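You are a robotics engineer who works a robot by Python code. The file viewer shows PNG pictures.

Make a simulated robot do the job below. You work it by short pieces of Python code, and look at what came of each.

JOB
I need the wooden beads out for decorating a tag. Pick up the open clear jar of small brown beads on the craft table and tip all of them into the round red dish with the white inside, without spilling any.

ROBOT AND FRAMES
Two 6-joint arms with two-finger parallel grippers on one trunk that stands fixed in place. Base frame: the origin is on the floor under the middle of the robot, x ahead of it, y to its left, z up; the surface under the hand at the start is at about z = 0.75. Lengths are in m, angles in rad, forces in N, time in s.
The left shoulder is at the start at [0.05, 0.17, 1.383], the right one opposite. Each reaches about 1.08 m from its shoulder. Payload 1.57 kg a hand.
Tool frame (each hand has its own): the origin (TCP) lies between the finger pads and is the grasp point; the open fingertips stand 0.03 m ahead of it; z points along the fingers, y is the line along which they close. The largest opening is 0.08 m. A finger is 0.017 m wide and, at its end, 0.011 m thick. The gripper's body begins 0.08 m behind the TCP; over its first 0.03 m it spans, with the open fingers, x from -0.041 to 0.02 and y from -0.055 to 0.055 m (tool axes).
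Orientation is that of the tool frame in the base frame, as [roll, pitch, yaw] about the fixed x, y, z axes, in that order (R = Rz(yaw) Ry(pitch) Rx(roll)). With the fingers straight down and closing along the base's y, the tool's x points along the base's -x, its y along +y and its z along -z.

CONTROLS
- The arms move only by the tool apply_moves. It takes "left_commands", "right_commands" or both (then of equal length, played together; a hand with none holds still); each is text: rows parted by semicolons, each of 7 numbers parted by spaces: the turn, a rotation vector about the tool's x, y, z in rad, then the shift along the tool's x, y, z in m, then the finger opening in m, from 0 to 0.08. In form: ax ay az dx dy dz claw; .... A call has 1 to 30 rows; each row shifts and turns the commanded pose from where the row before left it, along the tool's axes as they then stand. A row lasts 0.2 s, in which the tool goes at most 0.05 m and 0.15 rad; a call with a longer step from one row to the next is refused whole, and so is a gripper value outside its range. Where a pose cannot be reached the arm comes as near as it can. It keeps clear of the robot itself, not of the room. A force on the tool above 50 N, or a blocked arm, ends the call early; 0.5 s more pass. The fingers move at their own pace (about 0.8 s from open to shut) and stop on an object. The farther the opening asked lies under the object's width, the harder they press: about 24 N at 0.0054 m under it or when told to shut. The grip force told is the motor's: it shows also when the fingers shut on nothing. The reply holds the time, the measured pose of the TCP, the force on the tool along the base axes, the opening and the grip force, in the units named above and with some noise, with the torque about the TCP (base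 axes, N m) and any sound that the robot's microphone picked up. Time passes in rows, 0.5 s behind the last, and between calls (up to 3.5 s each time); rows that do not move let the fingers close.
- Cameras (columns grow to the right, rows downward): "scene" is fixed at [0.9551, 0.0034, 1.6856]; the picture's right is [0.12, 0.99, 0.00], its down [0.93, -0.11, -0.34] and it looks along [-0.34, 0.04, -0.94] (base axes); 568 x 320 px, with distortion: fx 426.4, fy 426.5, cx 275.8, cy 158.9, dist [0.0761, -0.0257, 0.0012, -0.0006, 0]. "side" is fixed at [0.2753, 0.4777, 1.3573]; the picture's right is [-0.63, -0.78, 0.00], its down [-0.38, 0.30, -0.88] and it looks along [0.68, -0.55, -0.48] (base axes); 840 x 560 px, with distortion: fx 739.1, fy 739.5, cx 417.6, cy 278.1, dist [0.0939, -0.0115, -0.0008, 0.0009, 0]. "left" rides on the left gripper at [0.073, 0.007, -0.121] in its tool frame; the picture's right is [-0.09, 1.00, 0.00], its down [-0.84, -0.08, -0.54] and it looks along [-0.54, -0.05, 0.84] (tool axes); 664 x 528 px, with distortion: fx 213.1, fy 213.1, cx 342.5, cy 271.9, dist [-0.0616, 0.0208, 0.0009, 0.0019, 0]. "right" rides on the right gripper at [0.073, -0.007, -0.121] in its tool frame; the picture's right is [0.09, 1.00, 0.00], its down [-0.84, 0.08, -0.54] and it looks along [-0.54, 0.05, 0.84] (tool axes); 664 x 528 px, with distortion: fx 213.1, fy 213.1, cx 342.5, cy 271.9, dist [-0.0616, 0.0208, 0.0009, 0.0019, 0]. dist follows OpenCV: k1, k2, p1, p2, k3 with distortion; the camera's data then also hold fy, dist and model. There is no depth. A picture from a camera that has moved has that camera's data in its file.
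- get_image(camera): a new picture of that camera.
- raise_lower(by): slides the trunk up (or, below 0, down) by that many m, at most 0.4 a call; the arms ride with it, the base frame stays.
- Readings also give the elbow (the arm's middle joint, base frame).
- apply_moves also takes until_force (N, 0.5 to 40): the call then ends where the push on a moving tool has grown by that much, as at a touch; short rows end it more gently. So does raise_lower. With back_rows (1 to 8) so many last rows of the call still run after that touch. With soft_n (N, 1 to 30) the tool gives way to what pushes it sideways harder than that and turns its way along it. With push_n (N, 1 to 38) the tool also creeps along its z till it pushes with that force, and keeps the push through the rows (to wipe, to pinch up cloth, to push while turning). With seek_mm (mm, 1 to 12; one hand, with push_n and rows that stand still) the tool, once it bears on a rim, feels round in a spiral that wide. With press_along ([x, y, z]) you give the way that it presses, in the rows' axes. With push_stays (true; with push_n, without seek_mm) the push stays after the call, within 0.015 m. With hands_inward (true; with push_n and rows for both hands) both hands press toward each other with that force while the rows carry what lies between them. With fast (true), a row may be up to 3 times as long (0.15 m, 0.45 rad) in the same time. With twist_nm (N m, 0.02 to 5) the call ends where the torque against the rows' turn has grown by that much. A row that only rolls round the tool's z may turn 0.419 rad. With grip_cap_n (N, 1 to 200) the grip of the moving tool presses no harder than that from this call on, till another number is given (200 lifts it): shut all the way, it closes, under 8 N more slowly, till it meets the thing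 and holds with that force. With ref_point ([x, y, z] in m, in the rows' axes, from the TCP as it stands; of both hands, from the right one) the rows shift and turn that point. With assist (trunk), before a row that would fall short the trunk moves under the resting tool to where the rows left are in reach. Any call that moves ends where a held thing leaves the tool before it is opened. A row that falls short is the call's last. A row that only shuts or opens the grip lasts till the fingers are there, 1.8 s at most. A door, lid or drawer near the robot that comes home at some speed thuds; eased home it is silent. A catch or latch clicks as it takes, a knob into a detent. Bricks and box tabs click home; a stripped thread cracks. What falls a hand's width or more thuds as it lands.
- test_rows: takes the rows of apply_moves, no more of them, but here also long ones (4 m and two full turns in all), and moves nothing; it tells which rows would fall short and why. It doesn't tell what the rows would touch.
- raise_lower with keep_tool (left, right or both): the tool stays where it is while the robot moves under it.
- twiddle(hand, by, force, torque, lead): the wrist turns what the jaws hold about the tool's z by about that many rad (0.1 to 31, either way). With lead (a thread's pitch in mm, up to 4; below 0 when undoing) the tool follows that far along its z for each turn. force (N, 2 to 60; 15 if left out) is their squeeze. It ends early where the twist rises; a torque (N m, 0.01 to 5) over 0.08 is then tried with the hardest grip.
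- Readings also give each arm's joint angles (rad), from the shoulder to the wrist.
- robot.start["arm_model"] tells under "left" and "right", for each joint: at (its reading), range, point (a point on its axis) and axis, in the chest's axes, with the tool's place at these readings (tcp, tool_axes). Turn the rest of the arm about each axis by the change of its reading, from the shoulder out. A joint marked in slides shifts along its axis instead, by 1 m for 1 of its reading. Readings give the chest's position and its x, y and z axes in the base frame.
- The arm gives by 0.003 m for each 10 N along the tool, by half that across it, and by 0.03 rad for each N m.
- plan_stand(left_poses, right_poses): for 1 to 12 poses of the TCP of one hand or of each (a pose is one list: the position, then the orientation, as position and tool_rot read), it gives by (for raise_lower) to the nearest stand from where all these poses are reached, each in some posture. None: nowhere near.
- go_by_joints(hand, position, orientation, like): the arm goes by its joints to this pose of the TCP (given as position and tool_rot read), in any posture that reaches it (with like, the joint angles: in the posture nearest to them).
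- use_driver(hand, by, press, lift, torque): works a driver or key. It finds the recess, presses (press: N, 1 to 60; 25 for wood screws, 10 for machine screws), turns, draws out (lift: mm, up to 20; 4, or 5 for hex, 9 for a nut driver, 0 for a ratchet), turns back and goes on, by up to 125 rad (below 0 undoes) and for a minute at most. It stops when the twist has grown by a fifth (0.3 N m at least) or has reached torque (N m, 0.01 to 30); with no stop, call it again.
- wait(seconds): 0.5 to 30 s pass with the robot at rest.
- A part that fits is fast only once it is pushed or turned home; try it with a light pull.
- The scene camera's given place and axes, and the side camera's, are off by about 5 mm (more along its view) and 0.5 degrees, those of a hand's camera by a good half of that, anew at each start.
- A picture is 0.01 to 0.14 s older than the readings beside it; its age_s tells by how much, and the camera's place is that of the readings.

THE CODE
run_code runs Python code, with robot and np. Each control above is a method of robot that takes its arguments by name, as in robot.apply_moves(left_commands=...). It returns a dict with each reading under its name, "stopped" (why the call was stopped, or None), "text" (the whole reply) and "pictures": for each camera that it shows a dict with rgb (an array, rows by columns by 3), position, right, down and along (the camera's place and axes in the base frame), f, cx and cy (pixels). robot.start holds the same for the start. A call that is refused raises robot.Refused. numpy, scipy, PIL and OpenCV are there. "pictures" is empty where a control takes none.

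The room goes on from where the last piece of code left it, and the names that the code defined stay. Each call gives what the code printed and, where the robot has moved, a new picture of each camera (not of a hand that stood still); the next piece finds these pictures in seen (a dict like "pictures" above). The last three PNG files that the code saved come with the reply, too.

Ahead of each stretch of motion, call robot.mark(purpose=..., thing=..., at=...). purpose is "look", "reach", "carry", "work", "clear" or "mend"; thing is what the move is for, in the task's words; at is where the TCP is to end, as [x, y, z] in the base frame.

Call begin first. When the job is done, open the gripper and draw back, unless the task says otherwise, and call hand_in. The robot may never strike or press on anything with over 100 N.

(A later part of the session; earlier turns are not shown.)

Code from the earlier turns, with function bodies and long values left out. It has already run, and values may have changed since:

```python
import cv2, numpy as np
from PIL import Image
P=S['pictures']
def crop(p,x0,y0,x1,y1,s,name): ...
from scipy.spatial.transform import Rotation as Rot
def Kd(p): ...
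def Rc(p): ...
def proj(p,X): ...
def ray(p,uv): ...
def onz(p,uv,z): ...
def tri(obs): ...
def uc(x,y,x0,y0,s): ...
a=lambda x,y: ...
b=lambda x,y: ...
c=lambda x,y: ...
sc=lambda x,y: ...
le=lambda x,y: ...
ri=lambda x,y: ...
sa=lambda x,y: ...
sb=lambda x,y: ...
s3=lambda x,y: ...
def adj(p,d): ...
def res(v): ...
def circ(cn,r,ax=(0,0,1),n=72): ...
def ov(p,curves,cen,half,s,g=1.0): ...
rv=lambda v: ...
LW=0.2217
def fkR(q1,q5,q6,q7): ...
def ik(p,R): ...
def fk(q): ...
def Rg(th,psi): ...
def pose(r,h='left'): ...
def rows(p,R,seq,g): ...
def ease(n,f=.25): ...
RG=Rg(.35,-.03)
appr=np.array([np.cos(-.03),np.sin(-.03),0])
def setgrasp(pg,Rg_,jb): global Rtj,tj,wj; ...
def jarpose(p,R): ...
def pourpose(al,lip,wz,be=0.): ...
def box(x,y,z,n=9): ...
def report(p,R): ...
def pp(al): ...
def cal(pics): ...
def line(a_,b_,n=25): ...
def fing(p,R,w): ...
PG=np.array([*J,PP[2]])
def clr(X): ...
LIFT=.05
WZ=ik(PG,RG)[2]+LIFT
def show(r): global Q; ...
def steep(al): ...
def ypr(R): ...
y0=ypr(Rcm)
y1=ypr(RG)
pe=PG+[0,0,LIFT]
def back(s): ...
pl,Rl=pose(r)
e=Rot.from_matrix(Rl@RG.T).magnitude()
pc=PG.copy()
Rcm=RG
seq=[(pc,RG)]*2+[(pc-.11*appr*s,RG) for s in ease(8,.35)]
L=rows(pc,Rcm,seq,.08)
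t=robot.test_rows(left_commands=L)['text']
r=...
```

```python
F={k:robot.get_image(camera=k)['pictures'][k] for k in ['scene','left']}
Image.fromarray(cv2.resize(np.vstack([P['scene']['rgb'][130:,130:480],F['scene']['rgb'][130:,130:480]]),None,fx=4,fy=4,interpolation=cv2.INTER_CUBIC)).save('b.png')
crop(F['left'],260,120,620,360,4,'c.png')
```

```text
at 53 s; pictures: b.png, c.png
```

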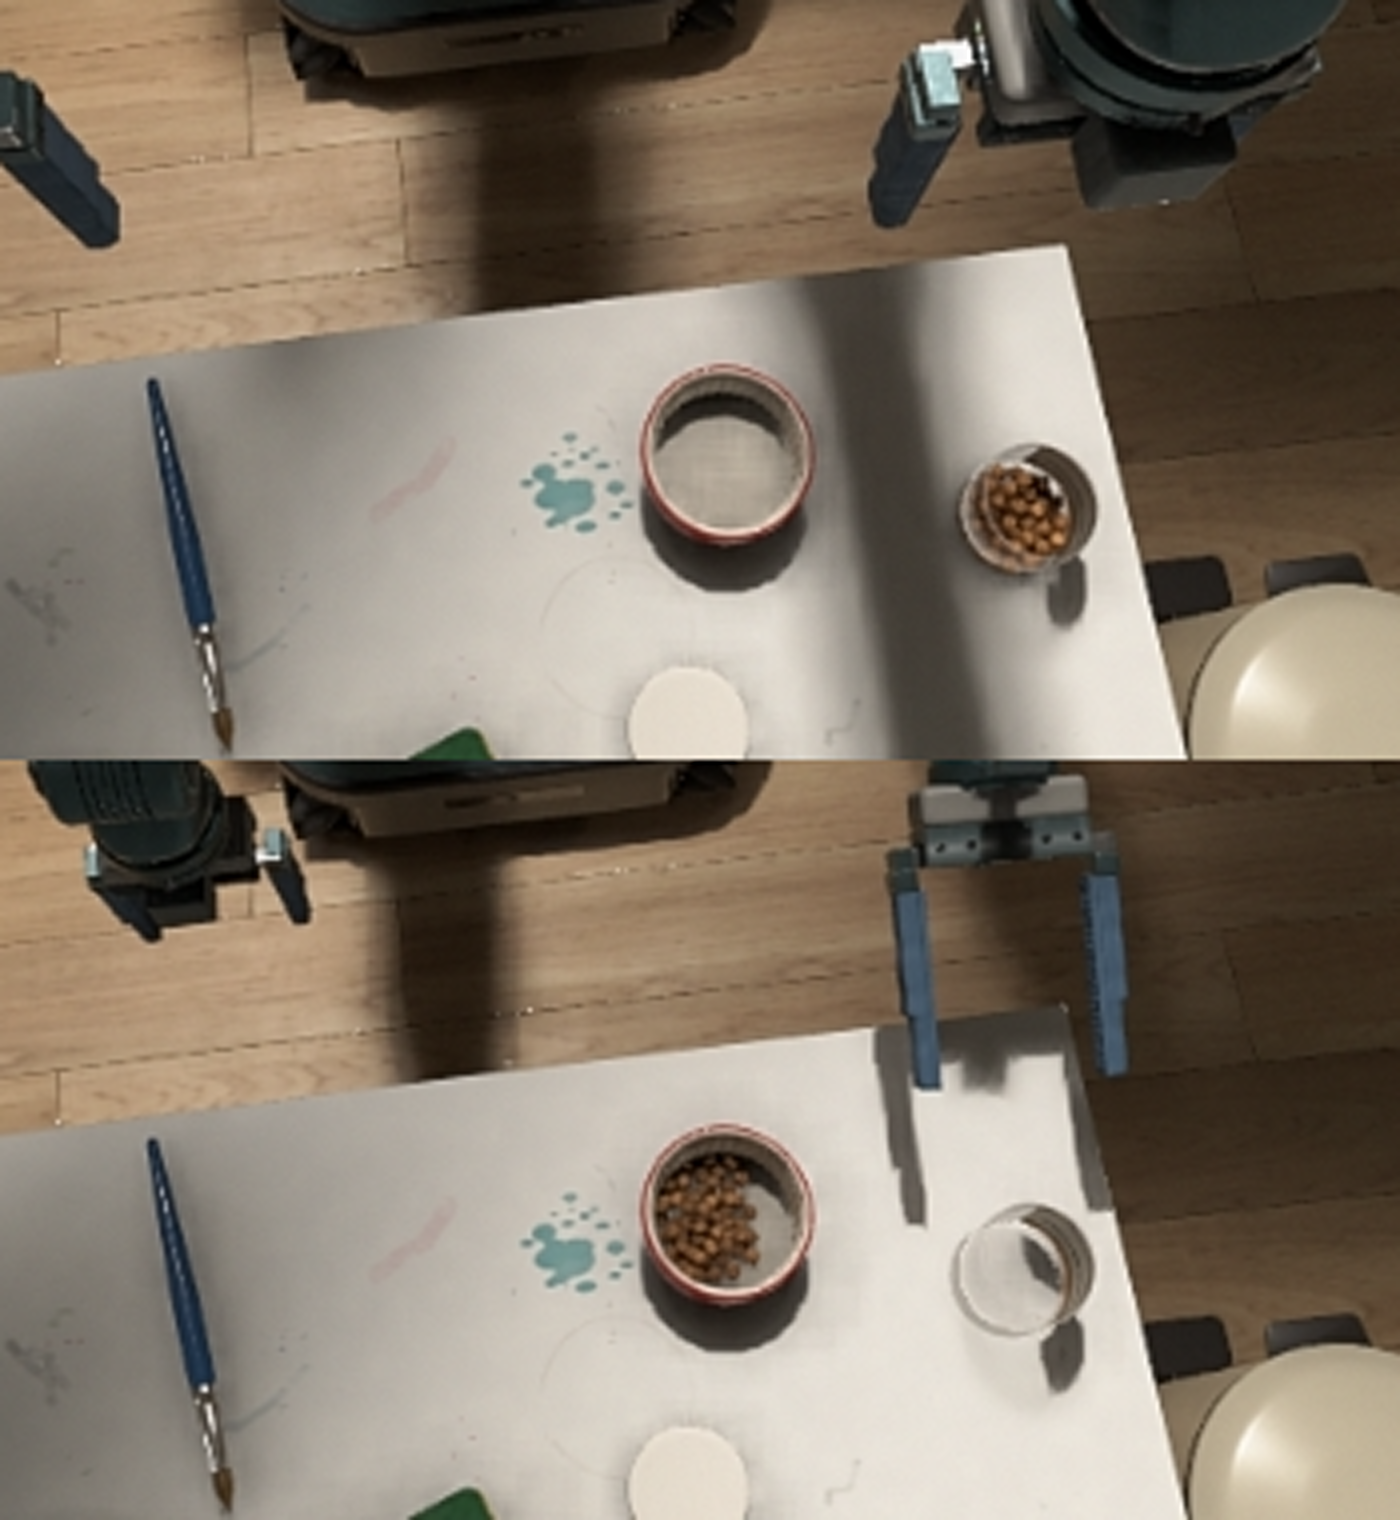

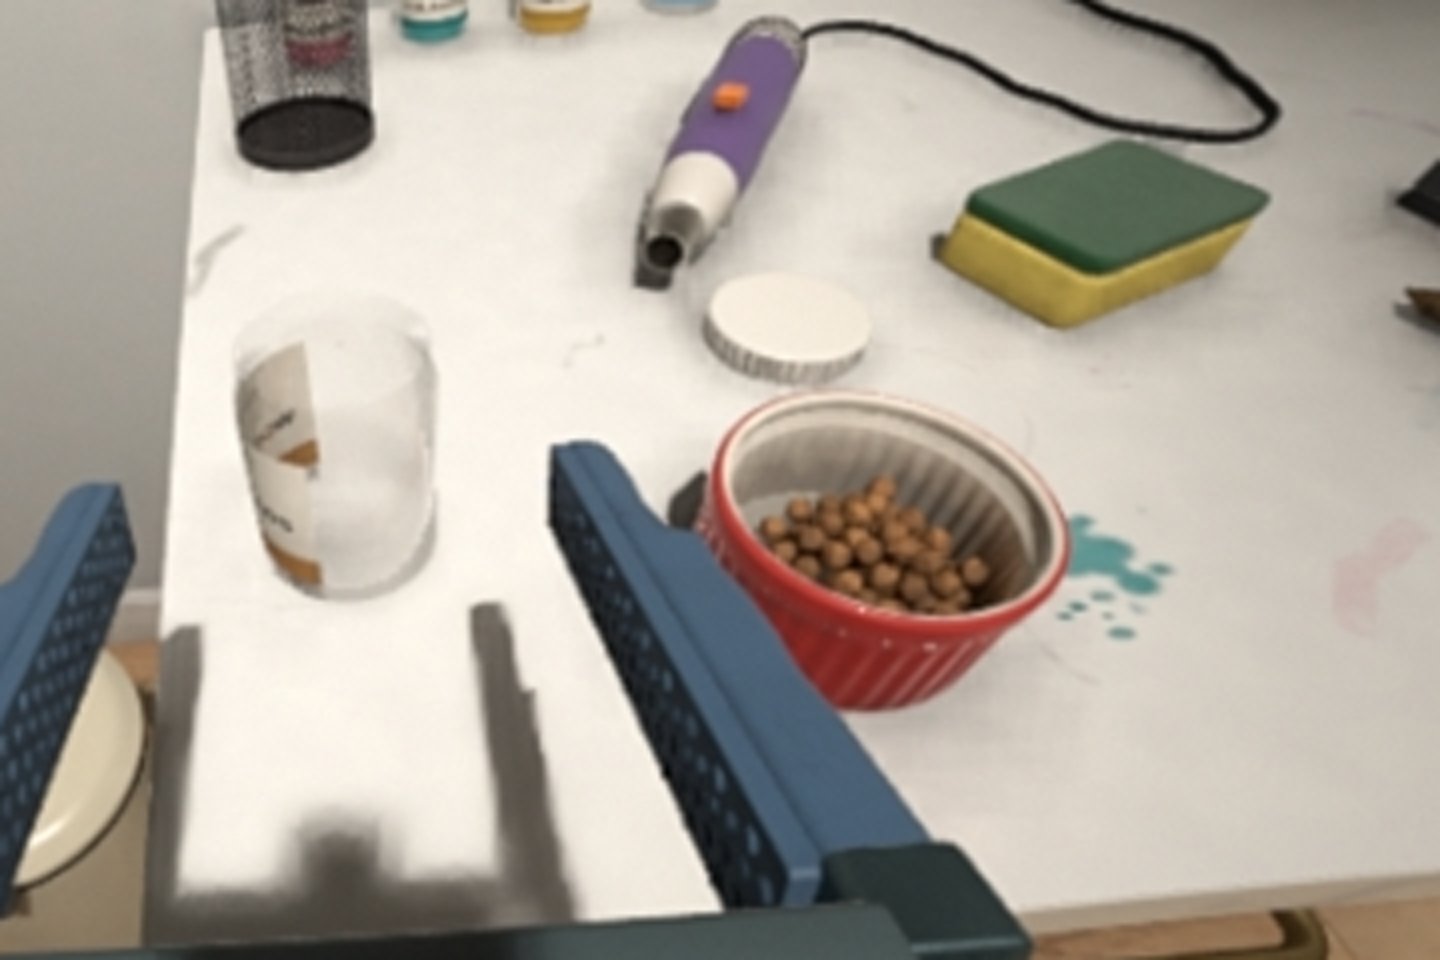

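Request:
hand_in()

```text
Handed in.
```

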